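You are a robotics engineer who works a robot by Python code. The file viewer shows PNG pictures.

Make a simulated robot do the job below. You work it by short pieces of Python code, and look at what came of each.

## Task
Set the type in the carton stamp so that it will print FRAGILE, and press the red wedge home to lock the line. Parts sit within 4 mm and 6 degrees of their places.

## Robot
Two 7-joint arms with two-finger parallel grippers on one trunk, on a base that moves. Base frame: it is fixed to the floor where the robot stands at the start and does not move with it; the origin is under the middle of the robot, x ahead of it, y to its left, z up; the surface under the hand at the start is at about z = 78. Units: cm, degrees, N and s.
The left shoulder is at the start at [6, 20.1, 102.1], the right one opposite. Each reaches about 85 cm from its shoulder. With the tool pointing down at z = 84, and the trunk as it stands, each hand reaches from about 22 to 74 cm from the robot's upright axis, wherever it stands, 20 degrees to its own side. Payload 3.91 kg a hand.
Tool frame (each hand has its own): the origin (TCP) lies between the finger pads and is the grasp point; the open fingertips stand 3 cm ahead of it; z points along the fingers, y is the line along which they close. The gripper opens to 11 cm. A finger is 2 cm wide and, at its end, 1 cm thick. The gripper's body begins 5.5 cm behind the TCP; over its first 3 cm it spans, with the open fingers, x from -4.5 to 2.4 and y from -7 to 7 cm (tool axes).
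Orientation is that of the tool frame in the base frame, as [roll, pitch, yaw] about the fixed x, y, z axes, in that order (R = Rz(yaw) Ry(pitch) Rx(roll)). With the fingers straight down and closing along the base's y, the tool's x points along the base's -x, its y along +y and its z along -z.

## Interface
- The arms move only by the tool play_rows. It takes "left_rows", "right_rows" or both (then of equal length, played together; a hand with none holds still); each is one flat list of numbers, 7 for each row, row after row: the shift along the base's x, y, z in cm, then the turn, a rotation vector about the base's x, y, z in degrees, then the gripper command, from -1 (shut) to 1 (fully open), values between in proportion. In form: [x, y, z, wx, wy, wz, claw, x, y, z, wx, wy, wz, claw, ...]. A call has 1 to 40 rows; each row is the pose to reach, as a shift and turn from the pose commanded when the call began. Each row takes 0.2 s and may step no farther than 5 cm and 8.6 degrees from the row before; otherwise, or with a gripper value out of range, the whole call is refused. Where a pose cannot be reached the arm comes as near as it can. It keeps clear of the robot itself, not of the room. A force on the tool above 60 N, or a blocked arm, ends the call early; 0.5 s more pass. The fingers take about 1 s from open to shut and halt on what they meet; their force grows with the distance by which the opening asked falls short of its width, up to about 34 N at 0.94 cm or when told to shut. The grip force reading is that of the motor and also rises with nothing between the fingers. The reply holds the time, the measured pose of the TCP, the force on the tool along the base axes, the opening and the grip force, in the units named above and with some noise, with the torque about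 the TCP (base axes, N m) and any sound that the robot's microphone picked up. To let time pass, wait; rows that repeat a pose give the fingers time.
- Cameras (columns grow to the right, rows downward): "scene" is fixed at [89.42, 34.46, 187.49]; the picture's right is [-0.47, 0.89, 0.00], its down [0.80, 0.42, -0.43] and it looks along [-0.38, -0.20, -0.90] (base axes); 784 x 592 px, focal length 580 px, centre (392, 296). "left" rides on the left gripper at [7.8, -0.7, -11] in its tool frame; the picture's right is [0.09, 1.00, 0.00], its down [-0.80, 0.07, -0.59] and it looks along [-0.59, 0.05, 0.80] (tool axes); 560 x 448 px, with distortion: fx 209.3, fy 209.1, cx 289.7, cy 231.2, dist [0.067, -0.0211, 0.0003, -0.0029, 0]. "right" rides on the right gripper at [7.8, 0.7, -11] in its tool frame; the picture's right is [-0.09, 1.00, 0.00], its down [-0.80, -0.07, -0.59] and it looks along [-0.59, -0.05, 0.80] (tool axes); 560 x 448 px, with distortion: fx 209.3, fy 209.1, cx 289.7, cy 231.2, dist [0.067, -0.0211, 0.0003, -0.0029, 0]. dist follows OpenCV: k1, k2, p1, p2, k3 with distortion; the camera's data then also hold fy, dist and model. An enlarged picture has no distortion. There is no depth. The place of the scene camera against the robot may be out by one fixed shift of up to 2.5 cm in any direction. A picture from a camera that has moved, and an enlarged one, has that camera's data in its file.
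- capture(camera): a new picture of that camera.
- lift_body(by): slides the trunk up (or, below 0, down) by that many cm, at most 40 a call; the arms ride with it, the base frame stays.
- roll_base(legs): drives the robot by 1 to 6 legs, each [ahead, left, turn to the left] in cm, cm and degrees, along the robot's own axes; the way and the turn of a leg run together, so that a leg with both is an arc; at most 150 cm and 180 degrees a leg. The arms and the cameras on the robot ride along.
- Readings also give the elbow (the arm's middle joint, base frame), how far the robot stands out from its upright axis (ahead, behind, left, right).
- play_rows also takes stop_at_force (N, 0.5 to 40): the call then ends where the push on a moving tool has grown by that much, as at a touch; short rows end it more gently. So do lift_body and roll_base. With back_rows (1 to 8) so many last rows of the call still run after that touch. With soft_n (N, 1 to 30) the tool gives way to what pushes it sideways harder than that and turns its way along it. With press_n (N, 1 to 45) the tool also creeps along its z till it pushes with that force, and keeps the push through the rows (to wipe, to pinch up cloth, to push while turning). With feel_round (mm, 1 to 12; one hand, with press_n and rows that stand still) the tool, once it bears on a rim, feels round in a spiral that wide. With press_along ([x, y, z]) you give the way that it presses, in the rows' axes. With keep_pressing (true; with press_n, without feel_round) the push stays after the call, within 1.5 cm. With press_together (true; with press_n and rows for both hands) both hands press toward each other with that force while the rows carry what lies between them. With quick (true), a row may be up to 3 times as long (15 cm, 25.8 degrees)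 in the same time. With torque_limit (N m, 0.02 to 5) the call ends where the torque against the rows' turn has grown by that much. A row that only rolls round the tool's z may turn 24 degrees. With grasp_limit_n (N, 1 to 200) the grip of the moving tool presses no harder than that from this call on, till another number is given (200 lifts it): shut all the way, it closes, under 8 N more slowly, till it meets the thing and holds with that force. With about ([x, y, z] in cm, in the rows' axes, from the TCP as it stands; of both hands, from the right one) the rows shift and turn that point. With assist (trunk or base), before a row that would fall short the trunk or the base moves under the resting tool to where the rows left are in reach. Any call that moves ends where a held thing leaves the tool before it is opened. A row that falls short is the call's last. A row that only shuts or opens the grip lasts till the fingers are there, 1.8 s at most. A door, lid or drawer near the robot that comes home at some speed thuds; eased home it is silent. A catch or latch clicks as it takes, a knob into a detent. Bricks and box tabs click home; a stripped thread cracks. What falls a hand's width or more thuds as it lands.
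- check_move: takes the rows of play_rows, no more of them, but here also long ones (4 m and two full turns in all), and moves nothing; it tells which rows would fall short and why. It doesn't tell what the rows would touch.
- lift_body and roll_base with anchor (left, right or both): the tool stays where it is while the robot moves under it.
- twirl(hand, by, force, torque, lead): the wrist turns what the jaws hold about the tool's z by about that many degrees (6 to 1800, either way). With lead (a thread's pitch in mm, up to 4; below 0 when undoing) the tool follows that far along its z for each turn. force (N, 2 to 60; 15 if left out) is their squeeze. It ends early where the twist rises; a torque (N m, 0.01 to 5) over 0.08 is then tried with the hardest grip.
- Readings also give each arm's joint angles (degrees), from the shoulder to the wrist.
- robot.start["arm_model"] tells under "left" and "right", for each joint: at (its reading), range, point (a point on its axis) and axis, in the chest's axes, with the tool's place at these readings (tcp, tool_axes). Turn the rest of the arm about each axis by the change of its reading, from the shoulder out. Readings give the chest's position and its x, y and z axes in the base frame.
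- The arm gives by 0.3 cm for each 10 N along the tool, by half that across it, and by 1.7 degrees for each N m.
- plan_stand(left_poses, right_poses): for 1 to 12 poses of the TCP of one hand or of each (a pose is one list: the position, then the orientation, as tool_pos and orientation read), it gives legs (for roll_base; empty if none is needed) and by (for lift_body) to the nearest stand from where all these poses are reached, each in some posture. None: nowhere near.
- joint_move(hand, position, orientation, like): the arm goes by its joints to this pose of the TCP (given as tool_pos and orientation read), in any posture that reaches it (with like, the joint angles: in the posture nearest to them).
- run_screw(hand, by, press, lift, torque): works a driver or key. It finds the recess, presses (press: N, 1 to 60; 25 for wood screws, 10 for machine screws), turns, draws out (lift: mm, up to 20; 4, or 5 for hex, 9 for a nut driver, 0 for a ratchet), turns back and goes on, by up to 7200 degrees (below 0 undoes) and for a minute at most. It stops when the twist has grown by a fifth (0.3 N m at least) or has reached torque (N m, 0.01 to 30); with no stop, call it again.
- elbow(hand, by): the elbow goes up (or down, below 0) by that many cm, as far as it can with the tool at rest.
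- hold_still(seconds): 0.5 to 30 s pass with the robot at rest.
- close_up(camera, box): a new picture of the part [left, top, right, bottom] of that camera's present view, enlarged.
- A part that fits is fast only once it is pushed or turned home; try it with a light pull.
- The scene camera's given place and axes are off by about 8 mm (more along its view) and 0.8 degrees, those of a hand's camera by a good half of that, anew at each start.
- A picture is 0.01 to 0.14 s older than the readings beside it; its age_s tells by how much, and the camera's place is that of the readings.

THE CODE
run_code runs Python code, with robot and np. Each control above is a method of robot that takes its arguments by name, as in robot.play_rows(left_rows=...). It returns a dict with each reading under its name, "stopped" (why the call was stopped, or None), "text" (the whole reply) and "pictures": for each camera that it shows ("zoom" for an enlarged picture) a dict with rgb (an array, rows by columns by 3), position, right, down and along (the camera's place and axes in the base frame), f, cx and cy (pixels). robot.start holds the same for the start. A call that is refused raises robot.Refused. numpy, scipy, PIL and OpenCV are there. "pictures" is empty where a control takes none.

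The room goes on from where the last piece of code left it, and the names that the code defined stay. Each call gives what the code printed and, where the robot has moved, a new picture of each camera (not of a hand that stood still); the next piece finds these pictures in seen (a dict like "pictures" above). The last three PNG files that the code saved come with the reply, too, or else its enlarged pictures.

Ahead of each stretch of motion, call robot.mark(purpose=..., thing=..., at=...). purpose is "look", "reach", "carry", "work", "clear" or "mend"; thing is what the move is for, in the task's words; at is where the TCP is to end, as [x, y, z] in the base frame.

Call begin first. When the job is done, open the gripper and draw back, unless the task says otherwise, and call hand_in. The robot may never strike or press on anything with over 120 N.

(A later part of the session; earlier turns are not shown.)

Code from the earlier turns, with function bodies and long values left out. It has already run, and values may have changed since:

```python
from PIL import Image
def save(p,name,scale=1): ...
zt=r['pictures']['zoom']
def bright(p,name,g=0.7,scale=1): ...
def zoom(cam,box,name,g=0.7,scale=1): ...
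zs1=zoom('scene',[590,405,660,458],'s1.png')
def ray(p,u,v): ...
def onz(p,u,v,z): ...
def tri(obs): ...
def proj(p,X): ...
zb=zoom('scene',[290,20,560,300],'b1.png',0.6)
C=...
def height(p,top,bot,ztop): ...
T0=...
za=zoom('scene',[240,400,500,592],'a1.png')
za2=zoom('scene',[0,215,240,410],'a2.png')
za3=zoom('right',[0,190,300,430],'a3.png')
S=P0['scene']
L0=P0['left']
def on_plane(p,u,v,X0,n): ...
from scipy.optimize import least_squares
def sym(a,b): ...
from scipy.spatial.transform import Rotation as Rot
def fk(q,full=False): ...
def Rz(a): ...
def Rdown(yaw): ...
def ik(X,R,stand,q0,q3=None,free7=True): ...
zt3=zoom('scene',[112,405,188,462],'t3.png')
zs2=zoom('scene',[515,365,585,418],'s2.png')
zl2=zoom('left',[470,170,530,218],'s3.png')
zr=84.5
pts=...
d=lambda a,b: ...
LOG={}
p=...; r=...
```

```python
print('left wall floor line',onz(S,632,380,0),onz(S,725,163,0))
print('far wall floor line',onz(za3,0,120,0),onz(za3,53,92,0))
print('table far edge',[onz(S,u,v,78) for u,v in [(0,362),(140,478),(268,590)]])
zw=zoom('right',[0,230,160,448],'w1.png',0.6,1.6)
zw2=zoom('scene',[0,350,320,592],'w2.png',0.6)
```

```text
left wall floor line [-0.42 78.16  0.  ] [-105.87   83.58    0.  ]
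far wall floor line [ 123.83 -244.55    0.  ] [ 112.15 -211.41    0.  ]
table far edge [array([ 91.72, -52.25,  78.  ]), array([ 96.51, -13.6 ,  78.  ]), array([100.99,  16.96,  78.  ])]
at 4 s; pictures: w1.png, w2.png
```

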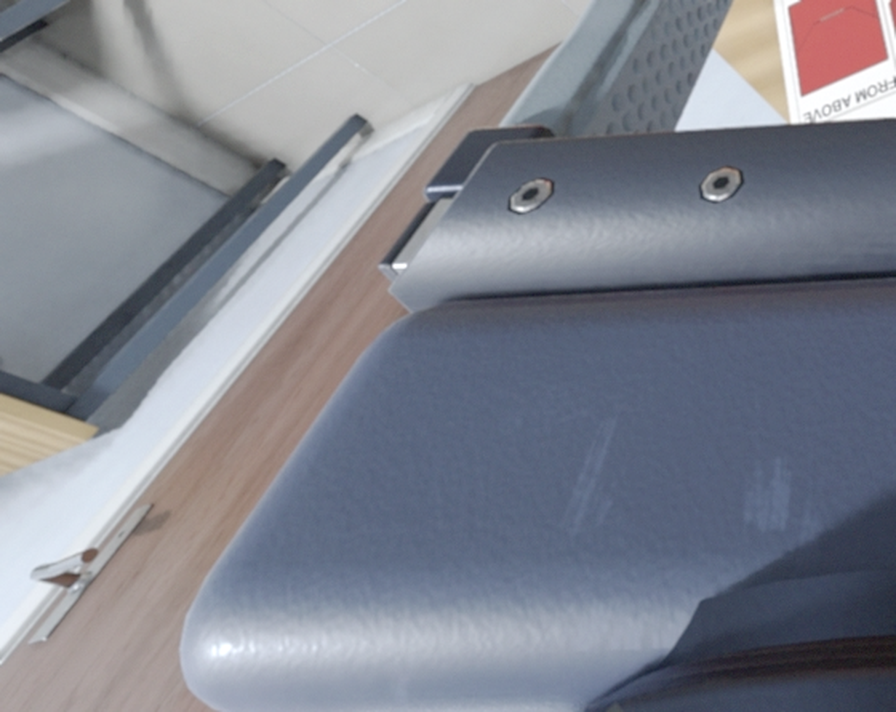

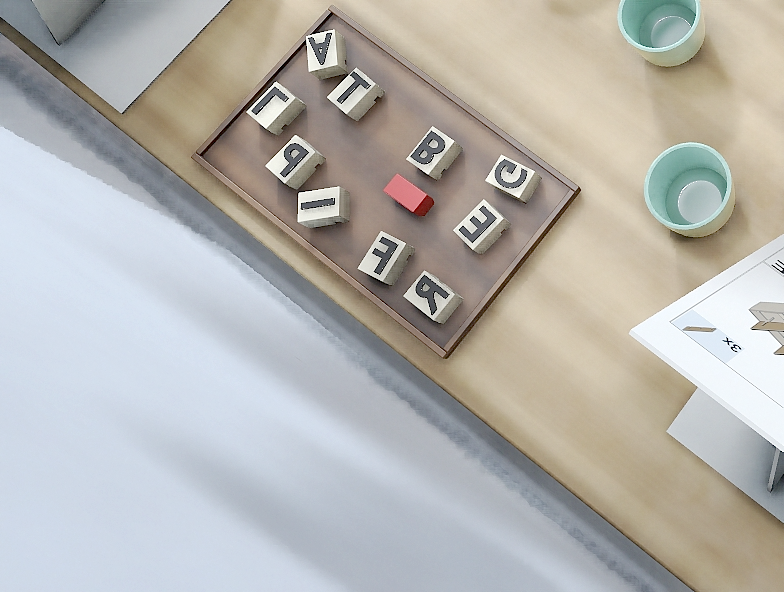

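```python
nx=np.array([np.cos(np.radians(7)),-np.sin(np.radians(7)),0])
for u,v in [(472,86),(555,45),(400,115),(450,90)]:
    X=onz(zw,u,v,0);print(X,X@nx)
print('table edge',np.array([96.5,-13.6,0])@nx,'F',np.array([91.7,-12.3,0])@nx)
fo=LOG['fing_open']
print([onz(fo,u,v,78)@nx for u,v in [(360,428),(850,275),(1100,210)]])
X,e=tri([(zw2,250,270),(fo,600,375)]);print(X,e,X@nx)
# shadow edge of the sign on the wall: find the wall distance at which both views agree
for dw in (100,103,106,109,112,116):
    a=[on_plane(zw2,u,v,nx*dw,nx) for u,v in [(0,125),(120,190),(230,258)]]
    b=[on_plane(fo,u,v,nx*dw,nx) for u,v in [(600,375),(550,465),(515,550)]]
    print(dw,np.array(a)[:,1:].round(1).tolist(),np.array(b)[:,1:].round(1).tolist())
```

```text
[ 126.63 -170.22    0.  ] 146.43436190381667
[ 129.53 -125.99    0.  ] 143.9172931976436
[ 120.72 -210.91    0.  ] 145.5270130001159
[ 122.78 -179.81    0.  ] 143.7734894252186
table edge 97.43812670369758 F 92.51547502939253
[np.float64(178.76837566415722), np.float64(151.57156959140713), np.float64(146.9527391894845)]
[ 95.11  -2.43 118.74] [1.594, 1.594] 94.69216570192582
100 [[-34.9, 93.7], [-31.7, 82.5], [-26.0, 73.7]] [[-2.3, 117.0], [-9.1, 123.0], [-13.5, 127.6]]
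103 [[-48.4, 75.5], [-44.6, 62.2], [-37.7, 51.5]] [[-1.4, 115.4], [-8.7, 121.9], [-13.5, 126.9]]
106 [[-61.8, 57.3], [-57.4, 41.8], [-49.4, 29.4]] [[-0.4, 113.8], [-8.4, 120.8], [-13.5, 126.1]]
109 [[-75.3, 39.1], [-70.3, 21.4], [-61.2, 7.3]] [[0.5, 112.2], [-8.0, 119.7], [-13.6, 125.4]]
112 [[-88.8, 20.9], [-83.1, 1.0], [-72.9, -14.8]] [[1.5, 110.6], [-7.6, 118.6], [-13.6, 124.7]]
116 [[-106.7, -3.4], [-100.3, -26.2], [-88.6, -44.3]] [[2.7, 108.5], [-7.2, 117.1], [-13.6, 123.8]]
at 4 s; pictures: none, as the robot has not moved
```

```python
for u,v in [(472,86),(555,45),(400,115),(450,90)]:
    X=onz(zw,u/1.6,v/1.6,0);print(X,X@nx)
print([onz(fo,u/2,v/2,78)@nx for u,v in [(360,428),(850,275),(1100,210)]])
X,e=tri([(zw2,250,270),(fo,300,187.5)]);print(X,e,X@nx)
for dw in (99,100,101,102,103,106):
    a=[on_plane(zw2,u,v,nx*dw,nx) for u,v in [(0,125),(120,190),(230,258)]]
    b=[on_plane(fo,u/2,v/2,nx*dw,nx) for u,v in [(600,375),(550,465),(515,550)]]
    print(dw,np.array(a)[:,1:].round(1).tolist(),np.array(b)[:,1:].round(1).tolist())
```

```text
[  71.17 -214.5     0.  ] 96.77834952664452
[  75.39 -185.71    0.  ] 97.46298694712279
[  65.89 -239.37    0.  ] 94.56550151737899
[  68.65 -220.32    0.  ] 94.99232409937215
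[np.float64(95.1093948309832), np.float64(94.6790054014793), np.float64(95.52822852317173)]
[ 98.13 -26.33  70.25] [0.631, 0.631] 100.60990388061394
99 [[-30.4, 99.8], [-27.4, 89.3], [-22.1, 81.0]] [[-26.1, 74.1], [-30.5, 85.9], [-32.9, 95.0]]
100 [[-34.9, 93.7], [-31.7, 82.5], [-26.0, 73.7]] [[-26.4, 72.3], [-31.1, 84.5], [-33.5, 93.8]]
101 [[-39.4, 87.6], [-36.0, 75.7], [-29.9, 66.3]] [[-26.8, 70.5], [-31.6, 83.0], [-34.1, 92.6]]
102 [[-43.9, 81.6], [-40.3, 69.0], [-33.8, 58.9]] [[-27.2, 68.7], [-32.1, 81.5], [-34.7, 91.4]]
103 [[-48.4, 75.5], [-44.6, 62.2], [-37.7, 51.5]] [[-27.6, 66.9], [-32.6, 80.0], [-35.3, 90.2]]
106 [[-61.8, 57.3], [-57.4, 41.8], [-49.4, 29.4]] [[-28.7, 61.4], [-34.1, 75.6], [-37.0, 86.6]]
at 4 s; pictures: none, as the robot has not moved
```

```python
a=(np.asarray(zb['rgb'])/255.)**0.5
Image.fromarray((np.clip(a*1.5,0,1)*255).astype(np.uint8)).crop((260,90,520,470)).resize((780,1140),Image.LANCZOS).save('g1.png')
zg=zoom('scene',[0,110,200,300],'g2.png',0.5)
print(proj(zb,[[42.03,14.8+5.5,110.74],[42.03,14.8-5.5,110.74],[42.03,14.8,134.24]]))
```

```text
[[451.43 442.7 ]
 [319.04 384.93]
 [403.2  183.51]]
at 4 s; pictures: g1.png, g2.png
```

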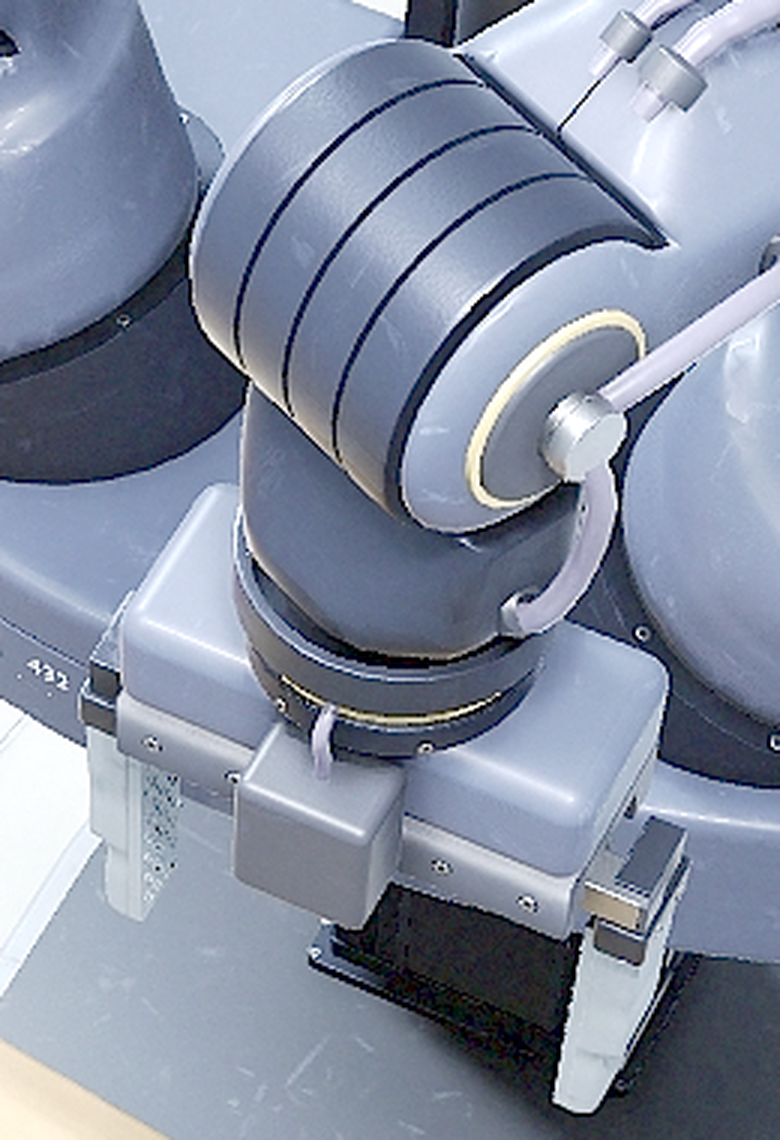

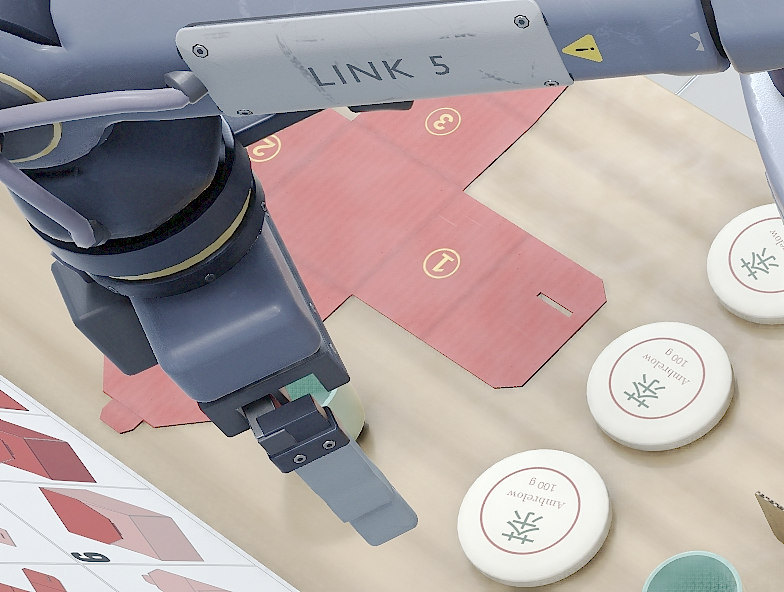

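```python
def scaled(z,s):
    z=dict(z); z['f']=z['f']*s; z['cx']=z['cx']*s; z['cy']=z['cy']*s
    z['rgb']=np.array(Image.fromarray(np.asarray(z['rgb']).astype(np.uint8)).resize((int(z['rgb'].shape[1]*s),int(z['rgb'].shape[0]*s)),Image.LANCZOS)); return z
H=scaled(LOG['high'],1.5)
for z in (81,80,79):
    print(z,[onz(H,u,v,z) for u,v in [(566,449),(675,418),(164,368),(608,196)]])
print(tri([(H,566,449),(zt,375,409)]),tri([(H,164,368),(zt,289,108)]),tri([(H,608,196),(zt,566,292)]))
Rn=Rot.from_euler('xyz',[-180,-0.1,149.2],degrees=True).as_matrix()
print(proj(zg,np.array([70.97,-16.58,124.73])+Rn@[0,6.3,3]))
fo2=scaled(fo,2)
Pn=np.array([70.97,-16.58,124.73])
print(proj(fo2,np.array([Pn+Rn@[x,y,3] for y in (-5.5,5.5) for x in (1,-1)])))
print(Rn.T@(fo['position']-Pn))
```

```text
81 [array([ 89.89, -12.52,  81.  ]), array([90.57, -7.96, 81.  ]), array([ 79.38, -26.2 ,  81.  ]), array([80.9 , -7.76, 81.  ])]
80 [array([ 90.36, -12.5 ,  80.  ]), array([91.06, -7.86, 80.  ]), array([ 79.66, -26.43,  80.  ]), array([81.21, -7.66, 80.  ])]
79 [array([ 90.83, -12.49,  79.  ]), array([91.54, -7.77, 79.  ]), array([ 79.94, -26.67,  79.  ]), array([81.52, -7.57, 79.  ])]
(array([ 91.34, -12.89,  78.97]), [0.602, 0.602]) (array([ 80.57, -27.3 ,  78.42]), [0.634, 0.634]) (array([81.9 , -7.87, 79.13]), [0.496, 0.496])
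[[410.63 514.66]]
[[291.59 300.33]
 [303.7  389.3 ]
 [847.02 344.64]
 [819.66 427.4 ]]
[  7.79  -0.65 -11.06]
at 4 s; pictures: none, as the robot has not moved
```

```python
from scipy.interpolate import BSpline
cmd=dict(p=np.array([70.97,-16.58,124.73]),R=Rdown(149.2),g=11.0)
last={}
def claw(w): return float(np.clip(w/5.5-1,-1,1))
def yaw_of(R): return np.degrees(np.arctan2(R[1,0],R[0,0]))
def make_rows(p,R=None,g=None,via=(),turn=None,vmax=4.4,wmax=8.0,n=None,rot_span=(0,1),g_span=(0,0.7),hold=0):
    p=np.array(p,float);p0=cmd['p'];R0_=cmd['R'];g0=cmd['g']
    R=R0_ if R is None else R; g=g0 if g is None else g
    cp=np.array([p0,*via,p],float);k=min(2,len(cp)-1)
    t=np.r_[[0]*k,np.linspace(0,1,len(cp)-k+1),[1]*k]
    P=BSpline(t,cp,k)(np.linspace(0,1,801))
    s=np.r_[0,np.cumsum(np.linalg.norm(np.diff(P,axis=0),axis=1))]
    fr=s/s[-1] if s[-1]>1e-6 else np.linspace(0,1,801)
    dy=(yaw_of(R)-yaw_of(R0_)+180)%360-180
    if turn is not None: dy+=360*round((turn-dy)/360)
    res=Rot.from_matrix(R0_.T@Rz(-dy)@R).as_rotvec()
    a=np.clip((fr-rot_span[0])/(rot_span[1]-rot_span[0]),0,1)
    ang=np.hypot(dy,np.degrees(np.linalg.norm(res)))
    c=np.r_[0,np.cumsum(np.maximum(np.diff(s)/vmax,np.diff(a)*ang/wmax))+1e-9*np.arange(1,801)]
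    N=n or max(2,int(np.ceil(c[-1]+2.3)))
    w=np.minimum(1,np.minimum((np.arange(N)+.6)/2.2,(N-np.arange(N)-.5)/2.6))
    rows=[]
    for x in np.cumsum(w)/w.sum()*c[-1]:
        Pi=np.array([np.interp(x,c,P[:,j]) for j in range(3)]);ai=np.interp(x,c,a);fi=np.interp(x,c,fr)
        Ri=Rz(dy*ai)@R0_@Rot.from_rotvec(res*ai).as_matrix()
        gi=g0+(g-g0)*np.clip((fi-g_span[0])/(g_span[1]-g_span[0]),0,1)
        rows.append([*(Pi-p0),*np.degrees(Rot.from_matrix(Ri@R0_.T).as_rotvec()),claw(gi)])
    rows+=[rows[-1]]*hold
    return [float(x) for r in rows for x in r],(p,R,g)
def report(r):
    last.clear();last.update(r)
    print('t',r['time'],'stopped',r['stopped'],'pos',r['left_tool_pos'],'ori',r['left_orientation'],'F',r['left_ft_force'],'T',r['left_wrist_torque'],'open',r['left_opening'],'grip',r['left_grasp_force'],'q',r['left_joint angles'],'chest',r['chest position'])
    known=('time','left_','right_','trunk','robot x','stands','chest')
    for l in r['text'].split('\n'):
        if not l.startswith(known) or 'mean' in l and not l.startswith('right'): print('   ',l)
def go(p,R=None,g=None,opts={},**kw):
    rows,(p,R,g)=make_rows(p,R,g,**kw)
    r=robot.play_rows(left_rows=rows,**opts)
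    cmd.update(p=p,R=R,g=g)
    if r['stopped']: cmd['p']=np.array(r['left_tool_pos'],float)
    report(r);return r
def chk(p,R=None,g=None,**kw):
    rows,_=make_rows(p,R,g,**kw);r=robot.check_move(left_rows=rows);print(len(rows)//7,'rows:',r['text']);return r
def meas(): return np.array(last['left_tool_pos'],float),Rot.from_euler('xyz',last['left_orientation'],degrees=True).as_matrix()
def hz(box,name=None,s=2,g=0.9):
    z=scaled(robot.close_up(camera='left',box=[int(round(b)) for b in box])['pictures']['zoom'],s)
    z['tcp']=meas();z['cmd']=(cmd['p'].copy(),cmd['R'].copy())
    if name: bright(z,name,g)
    return z
kw=dict(via=[[86,-13.3,108]],rot_span=(0,0.85))
c=chk([89.5,-12.5,89],Rdown(93),4.8,**kw)
```

```text
12 rows: every row is in reach
at 4 s; pictures: scene
```

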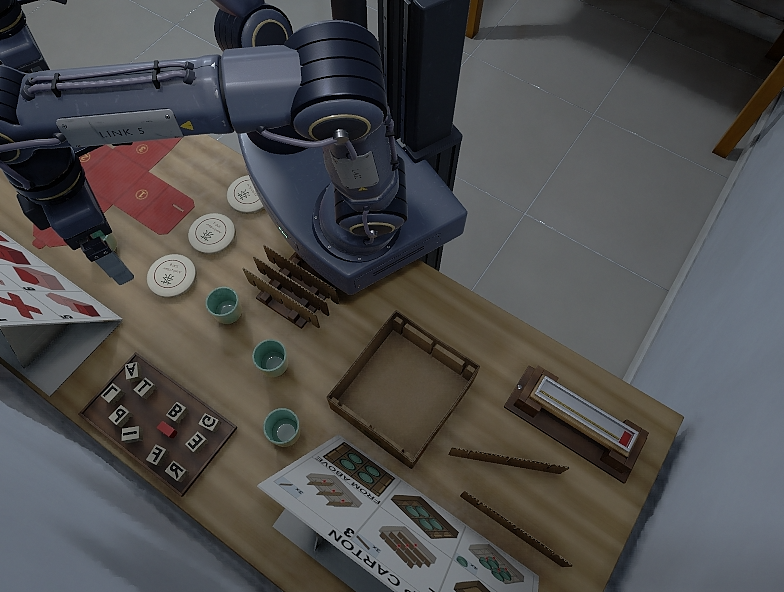

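```python
robot.mark(purpose='reach',thing='type F',at=[89.5,-12.5,89])
r=go([89.5,-12.5,89],Rdown(93),4.8,**kw)
LOG['F_hov']=hz([200,110,380,254],'h1.png')
LOG['F_hov_w']=hz([220,20,500,244],'h2.png')
```

```text
t 7.2 stopped None pos [89.66, -12.48, 88.85] ori [-179.8, -0.2, 92.8] F [0.3, -0.8, 0.4] T [0.01, -0.03, 0.03] open 4.83 grip 0.1 q [8.2, 54.0, -2.1, 77.6, -24.8, 48.0, -49.0] chest [27.47, -7.62, 113.19]
    left joints allow a turn about the tool's z of: [140.0, -270.0]
at 7 s; pictures: scene, left, h1.png, h2.png
```

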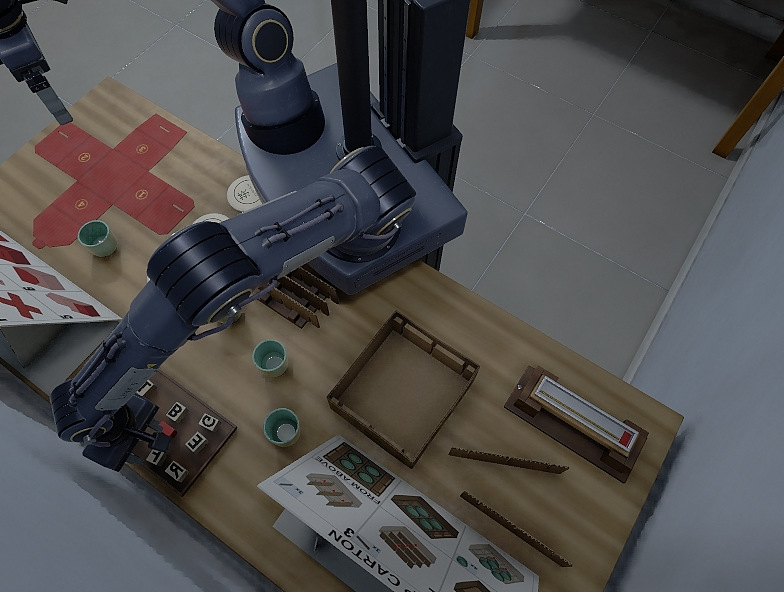

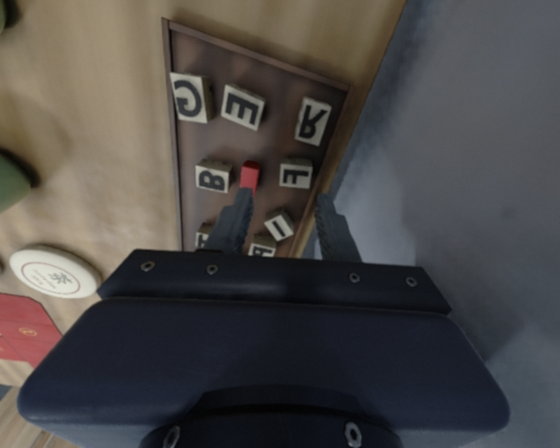

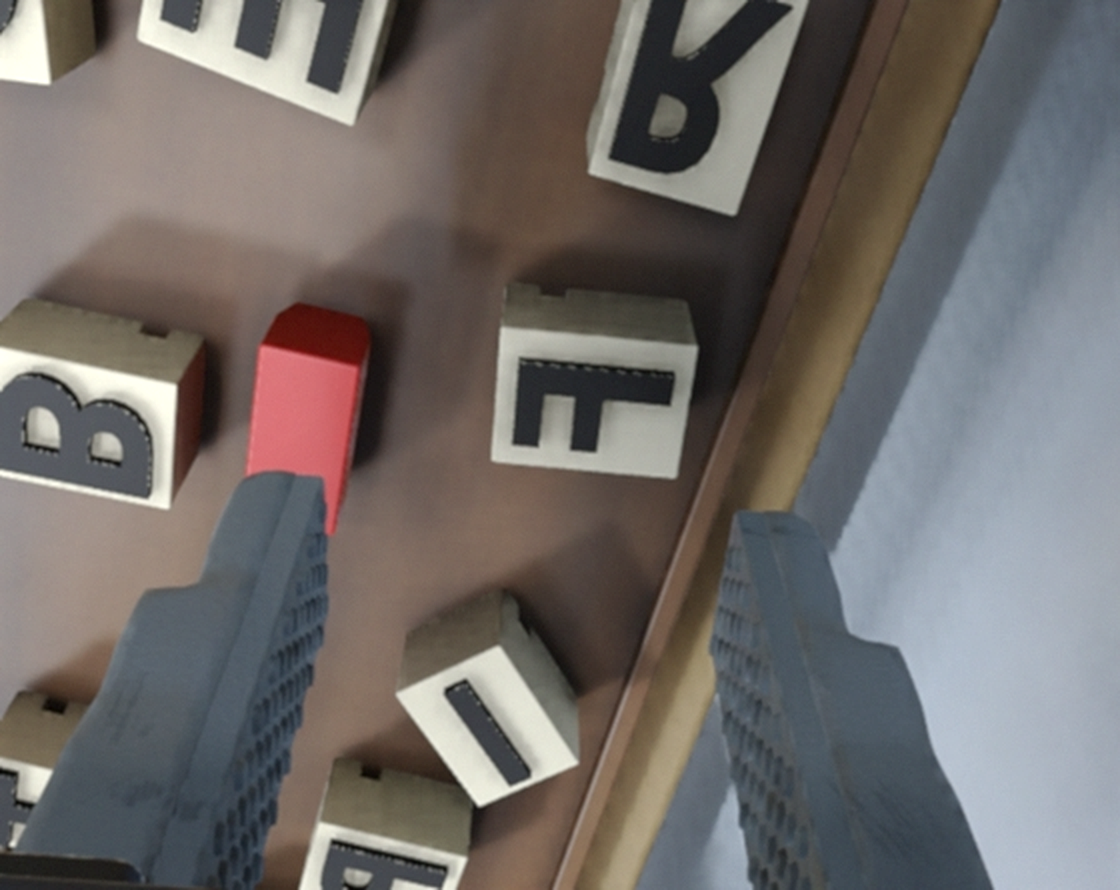

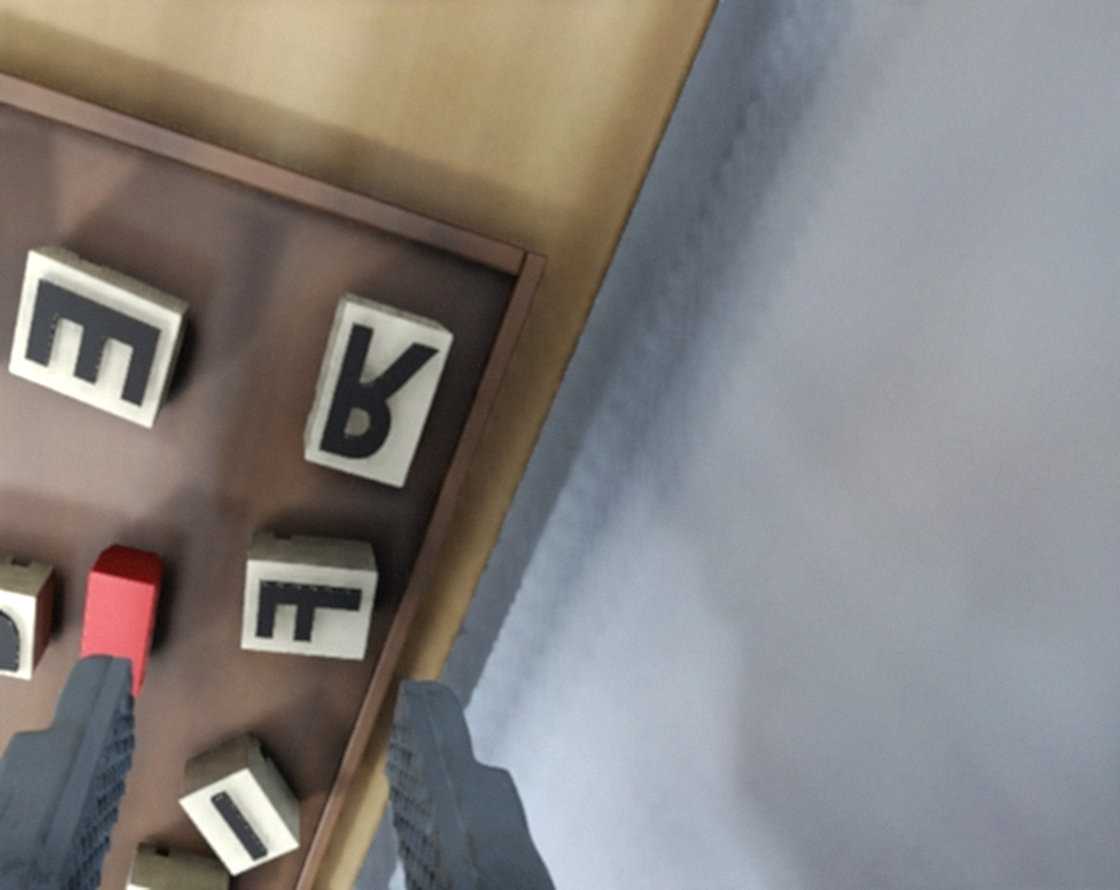

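```python
from scipy import ndimage as ndi
from PIL import ImageDraw
def gray(p,ch=None):
    a=np.asarray(p['rgb']).astype(float); return a.mean(2) if ch is None else a@np.array(ch,float)
def edge_line(G,a,b,w=6,sign=0,m=(0.12,0.88),n=30,sig=1.2):
    a=np.array(a,float);b=np.array(b,float);d=(b-a)/np.linalg.norm(b-a);nn=np.array([-d[1],d[0]])
    ts=np.linspace(m[0],m[1],n);ss=np.arange(-w-3,w+3.01,0.25);pts=[]
    for t in ts:
        c=a+(b-a)*t
        pr=np.mean([ndi.map_coordinates(G,[(c+d*k)[1]+ss*nn[1]-.5,(c+d*k)[0]+ss*nn[0]-.5],order=1,mode='nearest') for k in (-2,-1,0,1,2)],0)
        g=ndi.gaussian_filter1d(pr,sig*4,order=1);g=np.abs(g) if sign==0 else g*sign
        g[np.abs(ss)>w]=-1e9;pts.append(ss[np.argmax(g)])
    pts=np.array(pts);s=least_squares(lambda k:k[0]+k[1]*(ts-.5)-pts,[np.median(pts),0],loss='cauchy',f_scale=0.5).x
    return a+nn*(s[0]-s[1]/2),b+nn*(s[0]+s[1]/2)
def isect(l1,l2):
    h=lambda l:np.cross([*l[0],1],[*l[1],1]);x=np.cross(h(l1),h(l2));return x[:2]/x[2]
def quad(p,c,w=6,ch=None,it=2):
    G=gray(p,ch);c=np.array(c,float)
    for _ in range(it):
        ls=[]
        for i in range(4):
            a,b=c[i],c[(i+1)%4];d=b-a;nn=np.array([-d[1],d[0]])
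            ls.append(edge_line(G,a,b,w,np.sign(nn@(c.mean(0)-a))))
        c=np.array([isect(ls[i-1],ls[i]) for i in range(4)]);w=min(w,3)
    return c
def rect(x,y,a,z,w=2.2,l=3.0):
    return np.array([np.array([x,y,z])+Rz(a)@[sx*l/2,sy*w/2,0] for sx,sy in [(1,1),(1,-1),(-1,-1),(-1,1)]])
def order(p,c,X):
    pr=proj(p,X);c=np.array(c,float);pr=pr-pr.mean(0)+c.mean(0)
    return np.array([c[np.argmin(np.linalg.norm(c-q,axis=1))] for q in pr])
def corr(p,d):
    "camera with mount error d (shift cm, rotvec deg) in camera axes"
    Rc=np.array([p['right'],p['down'],p['along']]).T;q=dict(p)
    q['position']=np.array(p['position'])+Rc@d[:3];R2=Rc@Rot.from_rotvec(np.radians(d[3:6])).as_matrix()
    q['right'],q['down'],q['along']=R2.T;return q
OBS=[]
def add(kind,key,p,n,c,w=5):
    X=rect(*T0[n],80.3,1.5 if n=='W' else 2.2)
    q=quad(p,order(p,c,X),w,[1,0,0] if n=='W' else None);OBS.append((kind,key,p,n,q));return q
for n,(p,c) in C.items():
    if n=='I': p,c=zt3,[(276,222),(275,344),(100,369),(104,248)]
    add('s','s',p,n,c,4)
hv=LOG['F_hov'];hw=LOG['F_hov_w']
add('h','Fh',hv,'F',[(500,324),(698,346),(677,477),(491,461)])
add('h','Fh',hv,'I',[(397,694),(499,645),(578,763),(479,806)])
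add('h','Fh',hw,'R',[(347,297),(453,334),(403,487),(306,459)])
add('h','Fh',hw,'E',[(30,250),(183,314),(151,427),(9,371)])
hw2=hz([150,50,330,194],'h1.png');LOG['F_hov2']=hw2
for n,c in dict(F=[(533,430),(578,411),(599,468),(555,488)],R=[(638,406),(707,380),(714,431),(647,454)],A=[(142,334),(210,359),(192,405),(125,378)],G=[(568,184),(638,151),(654,205),(584,240)],L=[(178,461),(225,447),(246,505),(198,518)],I=[(413,461),(456,476),(421,530),(379,512)],E=[(610,269),(665,259),(669,323),(614,334)]).items(): add('h','high',H,n,c,4)
def draw(p,qs,name,g=0.9):
    bright(p,name,g);im=Image.open(name);d=ImageDraw.Draw(im)
    for q in qs: d.line([tuple(x-.5) for x in np.array(q)]+[tuple(np.array(q[0])-.5)],fill=(0,255,0),width=1)
    im.save(name)
draw(H,[o[4] for o in OBS if o[2] is H],'h2.png')
```

```text
at 7 s; pictures: h1.png, h2.png
```

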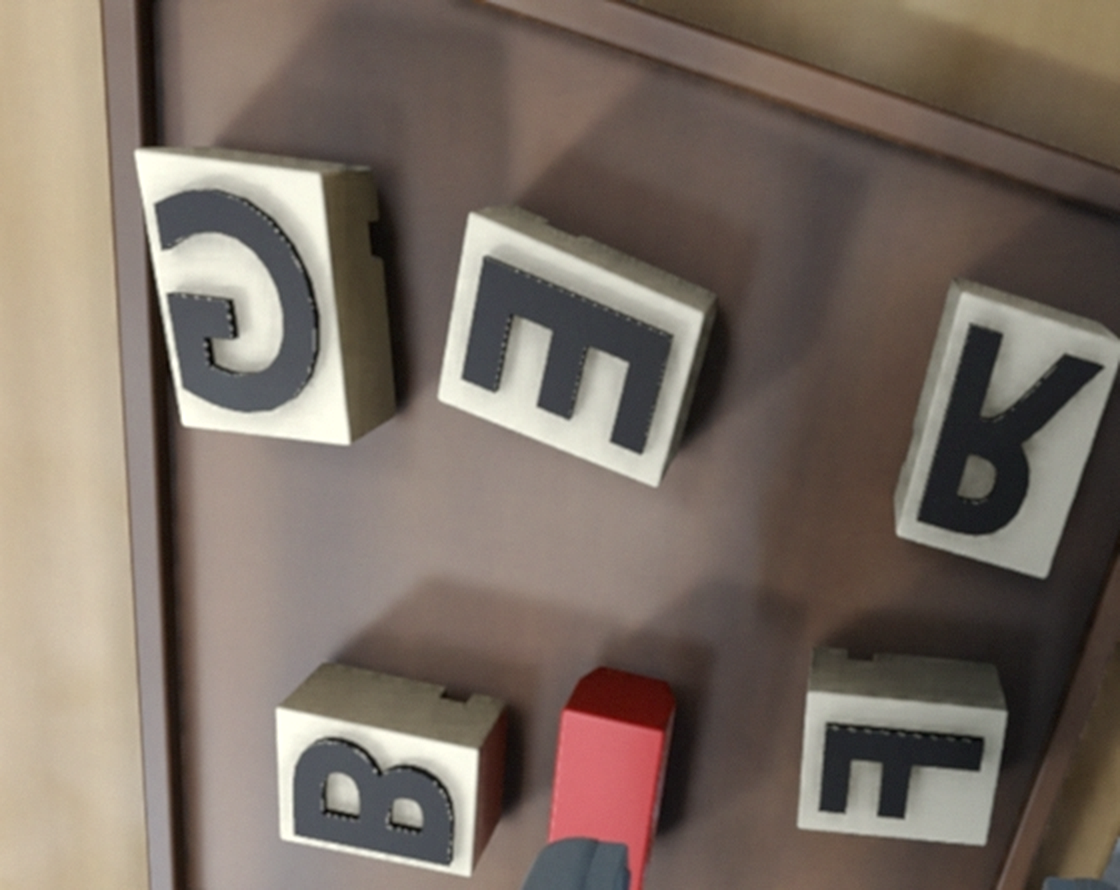

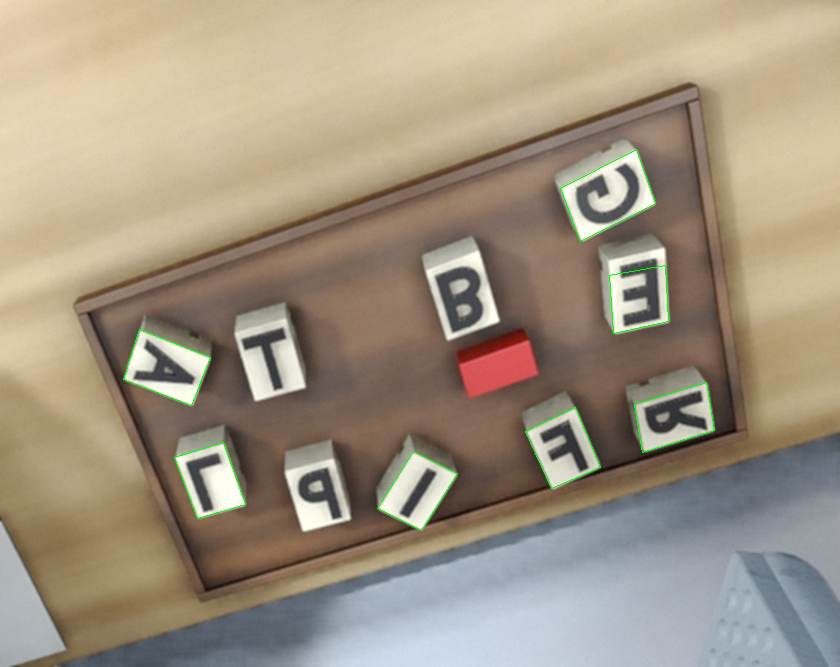

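```python
OBS=[o for o in OBS if not(o[1]=='high' and o[3]=='E')]
add('h','high',H,'E',[(608,262),(665,249),(669,323),(614,334)],3)
add('h','Fh',hw2,'G',[(136,150),(322,171),(350,444),(183,425)],4)
add('h','Fh',hw2,'E',[(470,213),(709,308),(656,486),(439,399)],4)
names=list(T0)
FING=[] # (picture, opening, side, u, v): points on the inner front edge of a finger
def ba(verbose=True):
    keys=sorted({o[1] for o in OBS if o[0]=='h'})
    def un(x): return x[:6],x[6:12],x[12:17],x[17:41].reshape(8,3),x[41:].reshape(-1,6)
    def f(x,det=False):
        dh,ds,(z,w,l,zw_,ww),T,E=un(x);res=[];out=[]
        for kind,key,p,n,q in OBS:
            c=corr(p,ds) if kind=='s' else corr(p,dh+E[keys.index(key)])
            X=rect(*T[names.index(n)],zw_ if n=='W' else z,ww if n=='W' else w,l)
            e=(proj(c,X)-q).ravel();res.append(e/1.5);out.append((key,n,round(float(np.sqrt((e**2).mean())),1)))
        for p,Xw,uv,sg in FING:
            res.append((proj(corr(p,dh),Xw)[0]-uv)/sg)
        res+=[dh[:3]/0.3,dh[3:]/0.3,ds[:3]/2,ds[3:]/1,(E[:,:3]/0.06).ravel(),(E[:,3:]/0.08).ravel(),[(zw_-z)/0.3]]
        return out if det else np.concatenate(res)
    x0=np.r_[np.zeros(12),80.3,2.2,3,80.3,1.5,np.array([T0[n] for n in names]).ravel(),np.zeros(6*len(keys))]
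    s=least_squares(f,x0,loss='soft_l1',f_scale=2);sd=np.sqrt(np.diag(np.linalg.inv(s.jac.T@s.jac)))
    dh,ds,dims,T,E=un(s.x)
    if verbose:
        print('hand',dh,sd[:6]);print('scene',ds);print('dims',dims,sd[12:17]);print(dict(zip(names,T)),sd[17:20]);print(f(s.x,True))
    return dh,ds,dims,dict(zip(names,T))
dh,ds,dims,TT=ba()
Pm,Rm=hv['tcp']
print(Rm.T@(hv['position']-Pm))
for c in (hv,corr(hv,dh)):
    print(proj(c,np.array([Pm+Rm@[x,y,3] for y in (-2.415,2.415) for x in (1,-1)])).tolist())
print(proj(corr(fo2,dh),np.array([Pn+Rn@[x,y,3] for y in (-5.5,5.5) for x in (1,-1)])).tolist())
LOG['F_fing']=hz([232,170,342,258],'h1.png',g=0.6)
```

```text
hand [ 0.19 -0.04 -0.06 -0.18  0.07 -0.1 ] [0.21 0.24 0.26 0.16 0.2  0.26]
scene [-1.21 -0.14  1.43  0.14  0.81  0.24]
dims [80.37  2.19  2.99 80.32  1.53] [0.32 0.01 0.01 0.44 0.04]
{'F': array([  90.39,  -12.4 , -177.56]), 'R': array([ 91.08,  -7.71, -96.9 ]), 'A': array([ 79.84, -26.12,  42.27]), 'G': array([81.28, -7.5 , 91.77]), 'I': array([ 89.47, -18.82, 126.64]), 'L': array([ 85.09, -26.8 ,  -8.78]), 'E': array([ 85.3 ,  -7.51, 167.05]), 'W': array([ 85.87, -13.72, -95.88])} [0.17 0.17 0.42]
[('s', 'A', 0.2), ('s', 'L', 0.4), ('s', 'G', 0.5), ('s', 'E', 0.5), ('s', 'F', 0.5), ('s', 'R', 4.2), ('s', 'W', 0.8), ('s', 'I', 0.4), ('Fh', 'F', 0.4), ('Fh', 'I', 0.3), ('Fh', 'R', 0.6), ('Fh', 'E', 0.3), ('high', 'F', 0.6), ('high', 'R', 0.6), ('high', 'A', 0.7), ('high', 'G', 0.6), ('high', 'L', 0.3), ('high', 'I', 0.4), ('high', 'E', 0.3), ('Fh', 'G', 0.3), ('Fh', 'E', 0.3)]
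[  7.81  -0.69 -11.1 ]
[[357.54279983704515, 484.5781828252673], [357.62893243735647, 631.2866384451179], [767.7531950538142, 518.3315715709828], [738.7634626784039, 660.4450140415875]]
[[340.69181852009956, 484.4659347903987], [341.7095005327618, 630.4475835440668], [749.6734791181229, 518.8477618279055], [721.6801538322549, 660.1455250484422]]
[[281.9572284569272, 300.0041176486725], [294.60689644850135, 388.58215360745663], [835.7382525663188, 345.1666414156507], [809.0089672969916, 427.4190759846361]]
at 7 s; pictures: h1.png
```

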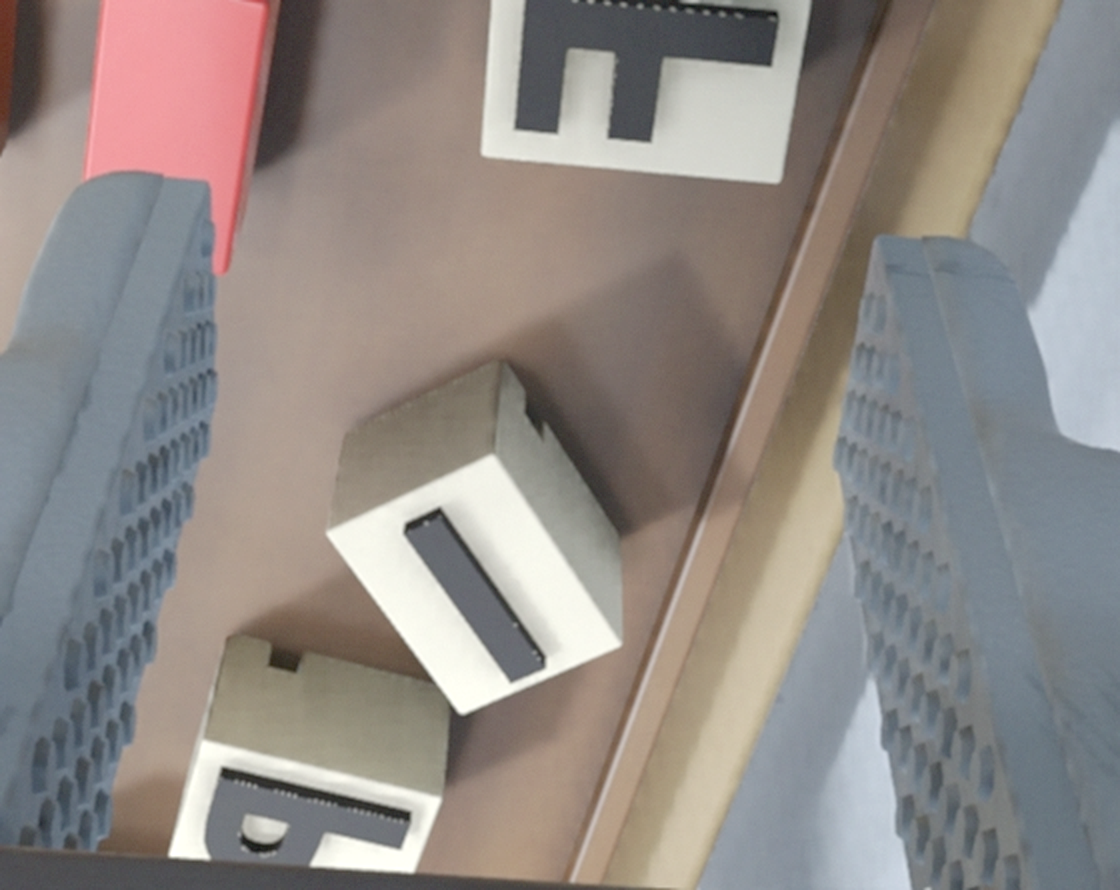

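```python
def Rcam(p): return np.array([p['right'],p['down'],p['along']]).T
ex=[(L0,np.array([42.03,14.8,113.74]),Rot.from_euler('xyz',[-180,0,180],degrees=True).as_matrix()),(fo,Pn,Rn),(hv,Pm,Rm)]
for p,P,R in ex: print(R.T@(p['position']-P),Rot.from_matrix(R.T@Rcam(p)).as_euler('ZXZ',degrees=True))
MT=np.mean([R.T@(p['position']-P) for p,P,R in ex],0);MR=Rot.from_matrix([R.T@Rcam(p) for p,P,R in ex]).mean().as_matrix()
def tool_of(p):
    R=Rcam(p)@MR.T;return p['position']-R@MT,R
FING.clear()
for p,w,pts in [(hv,4.83,[(1,-1,324,477),(1,1,736,513),(-1,1,711,652)]),(fo2,11.0,[(1,-1,277,295),(1,1,831,340),(-1,-1,290,381),(-1,1,804,419)])]:
    P,R=tool_of(p)
    for x,sy,u,v in pts: FING.append((p,P+R@[x,sy*w/2,3],np.array([u,v]),np.array([2,5])))
OBS=[o for o in OBS if not(o[1]=='s' and o[3]=='R')]
dh,ds,dims,TT=ba()
print([ (proj(corr(p,dh),X)[0]-uv).round(1) for p,X,uv,_ in FING])
ff=corr(LOG['F_fing'],dh)
print(height(ff,(495,456),(502,361),dims[0]),height(corr(hw2,dh),(350,444),(397,412),dims[0]),height(corr(hw2,dh),(277,709),(330,663),dims[0]))
Sc=corr(S,ds);print('edge',[onz(Sc,u,v,78)@nx for u,v in [(0,362),(140,478),(268,590)]],TT['F'][:2]@nx[:2])
```

```text
[  7.58  -0.75 -11.09] [ -95.1    36.46 -179.81]
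[  7.79  -0.65 -11.06] [ -95.13   36.45 -179.86]
[  7.81  -0.69 -11.1 ] [-95.01  36.49 179.89]
hand [ 0.39 -0.02 -0.07 -0.26 -0.05 -0.04] [0.04 0.05 0.05 0.13 0.14 0.21]
scene [-1.05 -0.4   1.52 -0.12  0.72  0.38]
dims [80.37  2.2   3.   80.31  1.53] [0.11 0.01 0.01 0.32 0.04]
{'F': array([  90.54,  -12.41, -177.68]), 'R': array([ 91.25,  -7.71, -97.31]), 'A': array([ 79.98, -26.11,  42.14]), 'G': array([81.44, -7.49, 91.63]), 'I': array([ 89.62, -18.84, 126.51]), 'L': array([ 85.23, -26.81,  -8.94]), 'E': array([ 85.46,  -7.5 , 166.93]), 'W': array([ 86.02, -13.73, -95.99])} [0.07 0.07 0.38]
[('s', 'A', 0.3), ('s', 'L', 0.3), ('s', 'G', 0.5), ('s', 'E', 0.4), ('s', 'F', 0.2), ('s', 'W', 0.8), ('s', 'I', 0.4), ('Fh', 'F', 0.4), ('Fh', 'I', 0.2), ('Fh', 'R', 0.3), ('Fh', 'E', 0.3), ('high', 'F', 0.5), ('high', 'R', 0.5), ('high', 'A', 0.6), ('high', 'G', 0.6), ('high', 'L', 0.3), ('high', 'I', 0.4), ('high', 'E', 0.3), ('Fh', 'G', 0.4), ('Fh', 'E', 0.2)]
[array([ 1.3, -0.1]), array([ 0.2, -2.9]), array([-1.4,  0.5]), array([-0.5, -0.2]), array([-0. , -0.4]), array([-0.2,  2.7]), array([0.7, 3.3])]
(np.float64(2.069999999999993), np.float64(0.068456324112096)) (np.float64(2.280000000000001), np.float64(3.1603477950987005)) (np.float64(2.2900000000000063), np.float64(4.051806705426536))
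edge [np.float64(95.6416371831369), np.float64(96.15387512087328), np.float64(97.24179982184887)] 91.382201975329
at 7 s; pictures: none, as the robot has not moved
```

```python
MT=np.array([7.8,-0.68,-11.07])
print('channel depth',height(zl2,(328,306),(294,287),84.6))
robot.mark(purpose='reach',thing='type F',at=[90.5,-12.4,82.6])
r=go([90.45,-12.42,82.7],Rdown(92.4),4.2,via=[[90.45,-12.42,86]],vmax=2.5,g_span=(0,0.3))
z=LOG['F_pre']=hz([232,150,342,238],'h1.png',g=0.7)
print(tool_of(z)[0])
```

```text
channel depth (np.float64(0.9599999999999937), np.float64(1.5313140468999464))
t 9.1 stopped None pos [90.36, -12.1, 82.73] ori [180.0, -0.1, 92.3] F [-0.1, 1.4, 0.7] T [0.01, -0.01, -0.02] open 4.21 grip 0.1 q [10.6, 61.8, -2.8, 74.0, -25.8, 42.9, -49.8] chest [27.47, -7.63, 113.19]
    left joints allow a turn about the tool's z of: [140.0, -270.0]
[ 90.46 -12.31  82.7 ]
at 9 s; pictures: scene, left, h1.png
```

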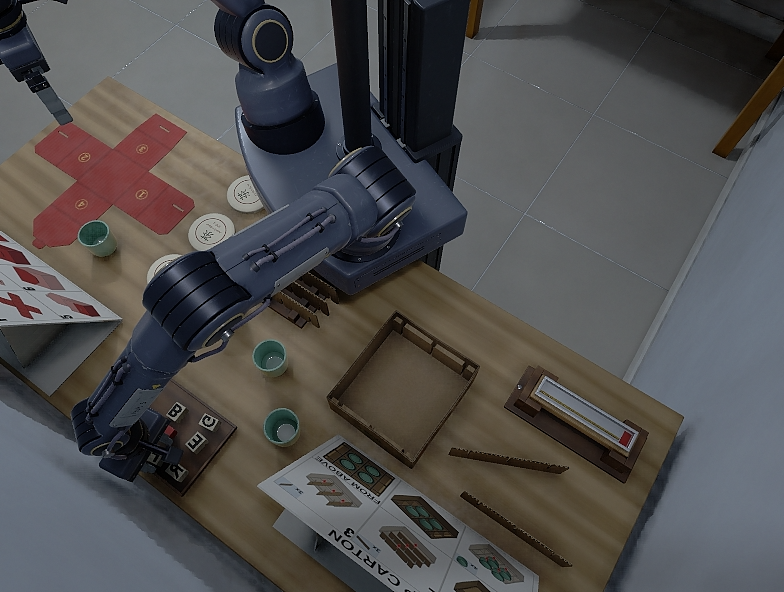

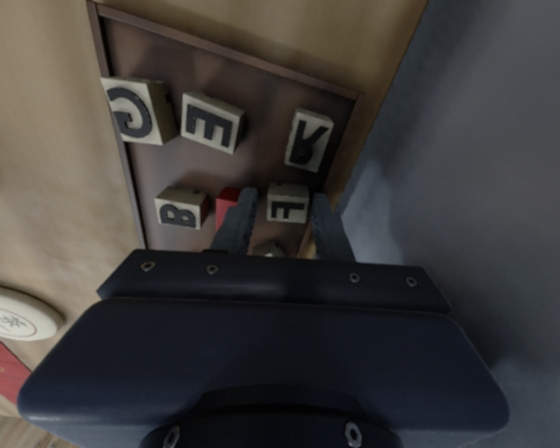

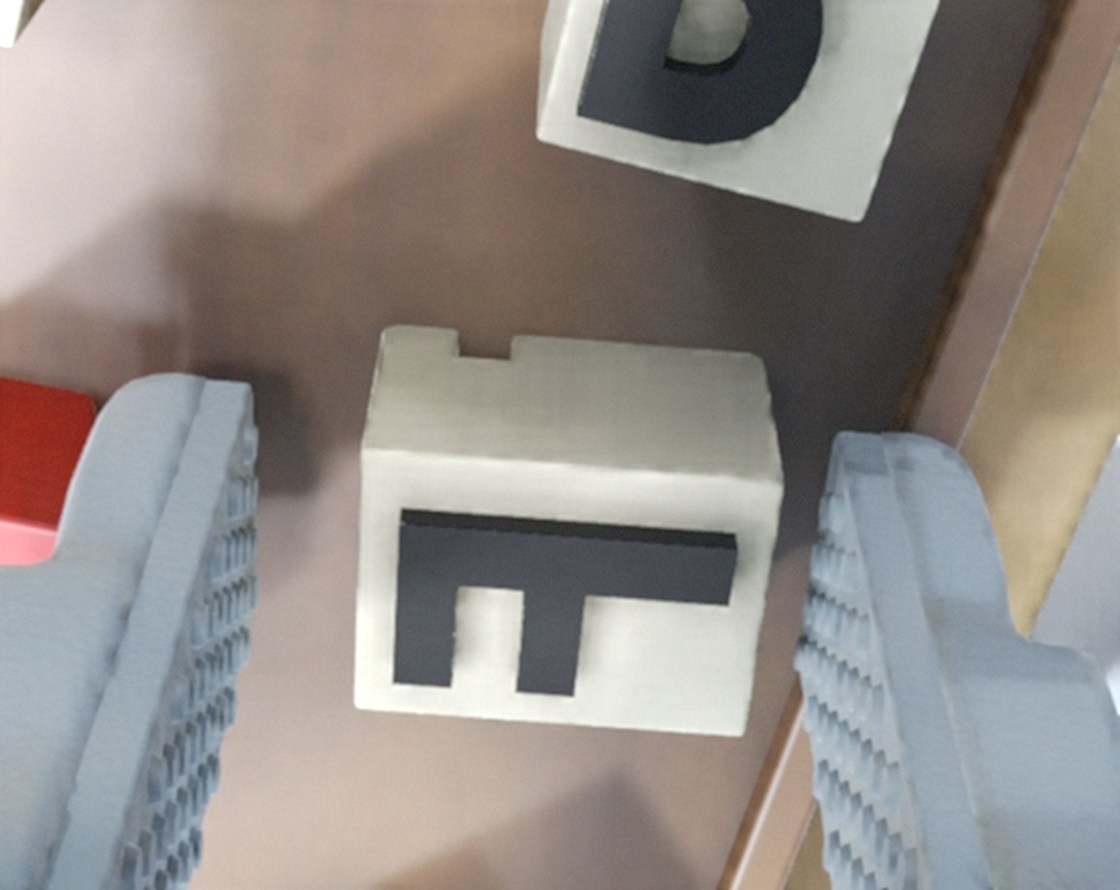

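```python
def auto(key,p,n,w=12):
    X=rect(*TT[n],dims[3] if n=='W' else dims[0],1.5 if n=='W' else 2.2)
    q=quad(p,proj(corr(p,dh),X),w,[1,0,0] if n=='W' else None);OBS.append(('h',key,p,n,q));return q
qF=add('h','Fp',z,'F',[(362,449),(782,481),(743,737),(355,707)])
z2=hz([90,60,350,240])
qs=[auto('Fp',z2,n,8) for n in 'ER']
draw(z2,qs,'h2.png')
dh,ds,dims,TT=ba()
def toolcam(p):
    q=dict(p);q['position']=MT;q['right'],q['down'],q['along']=MR.T;return corr(q,dh)
def inhand(p,q,w=2.2,full=False):
    c=toolcam(p);X0=rect(0,0,90,2.25,w);q=order(c,q,X0)
    def pts(x): return (X0-[0,0,2.25])@Rot.from_rotvec(np.radians([x[4],x[5],x[3]] if full else [0,0,x[3]])).as_matrix().T+x[:3]
    s=least_squares(lambda x:(proj(c,pts(x))-q).ravel(),[0,0,2.25,0,0,0] if full else [0,0,2.25,0]);return s.x,round(float(np.abs(s.fun).max()),2)
print(inhand(z,qF),inhand(z,qF,full=True))
zc=corr(z,dh)
print(height(zc,(620,469),(612,343),dims[0]))
```

```text
hand [ 0.38 -0.07 -0.08 -0.42 -0.03 -0.05] [0.04 0.05 0.05 0.13 0.13 0.21]
scene [-1.04 -0.45  1.41 -0.15  0.7   0.36]
dims [80.35  2.2   2.99 80.29  1.53] [0.09 0.01 0.01 0.31 0.04]
{'F': array([  90.63,  -12.43, -177.69]), 'R': array([ 91.31,  -7.73, -97.28]), 'A': array([ 80.05, -26.15,  42.14]), 'G': array([81.51, -7.51, 91.68]), 'I': array([ 89.71, -18.88, 126.55]), 'L': array([ 85.31, -26.85,  -8.93]), 'E': array([ 85.54,  -7.52, 166.92]), 'W': array([ 86.1 , -13.75, -95.96])} [0.05 0.06 0.29]
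[('s', 'A', 0.3), ('s', 'L', 0.4), ('s', 'G', 0.5), ('s', 'E', 0.4), ('s', 'F', 0.3), ('s', 'W', 0.8), ('s', 'I', 0.4), ('Fh', 'F', 0.7), ('Fh', 'I', 0.3), ('Fh', 'R', 0.7), ('Fh', 'E', 0.3), ('high', 'F', 0.5), ('high', 'R', 0.6), ('high', 'A', 0.6), ('high', 'G', 0.6), ('high', 'L', 0.3), ('high', 'I', 0.4), ('high', 'E', 0.3), ('Fh', 'G', 0.4), ('Fh', 'E', 0.4), ('Fp', 'F', 1.7), ('Fp', 'E', 8.1), ('Fp', 'R', 3.2)]
(array([-0.2 ,  0.22,  2.5 ,  0.1 ]), 1.41) (array([-0.21,  0.23,  2.52,  0.24,  0.39, -0.81]), 0.59)
(np.float64(2.1099999999999994), np.float64(4.975244201791995))
at 9 s; pictures: h2.png
```

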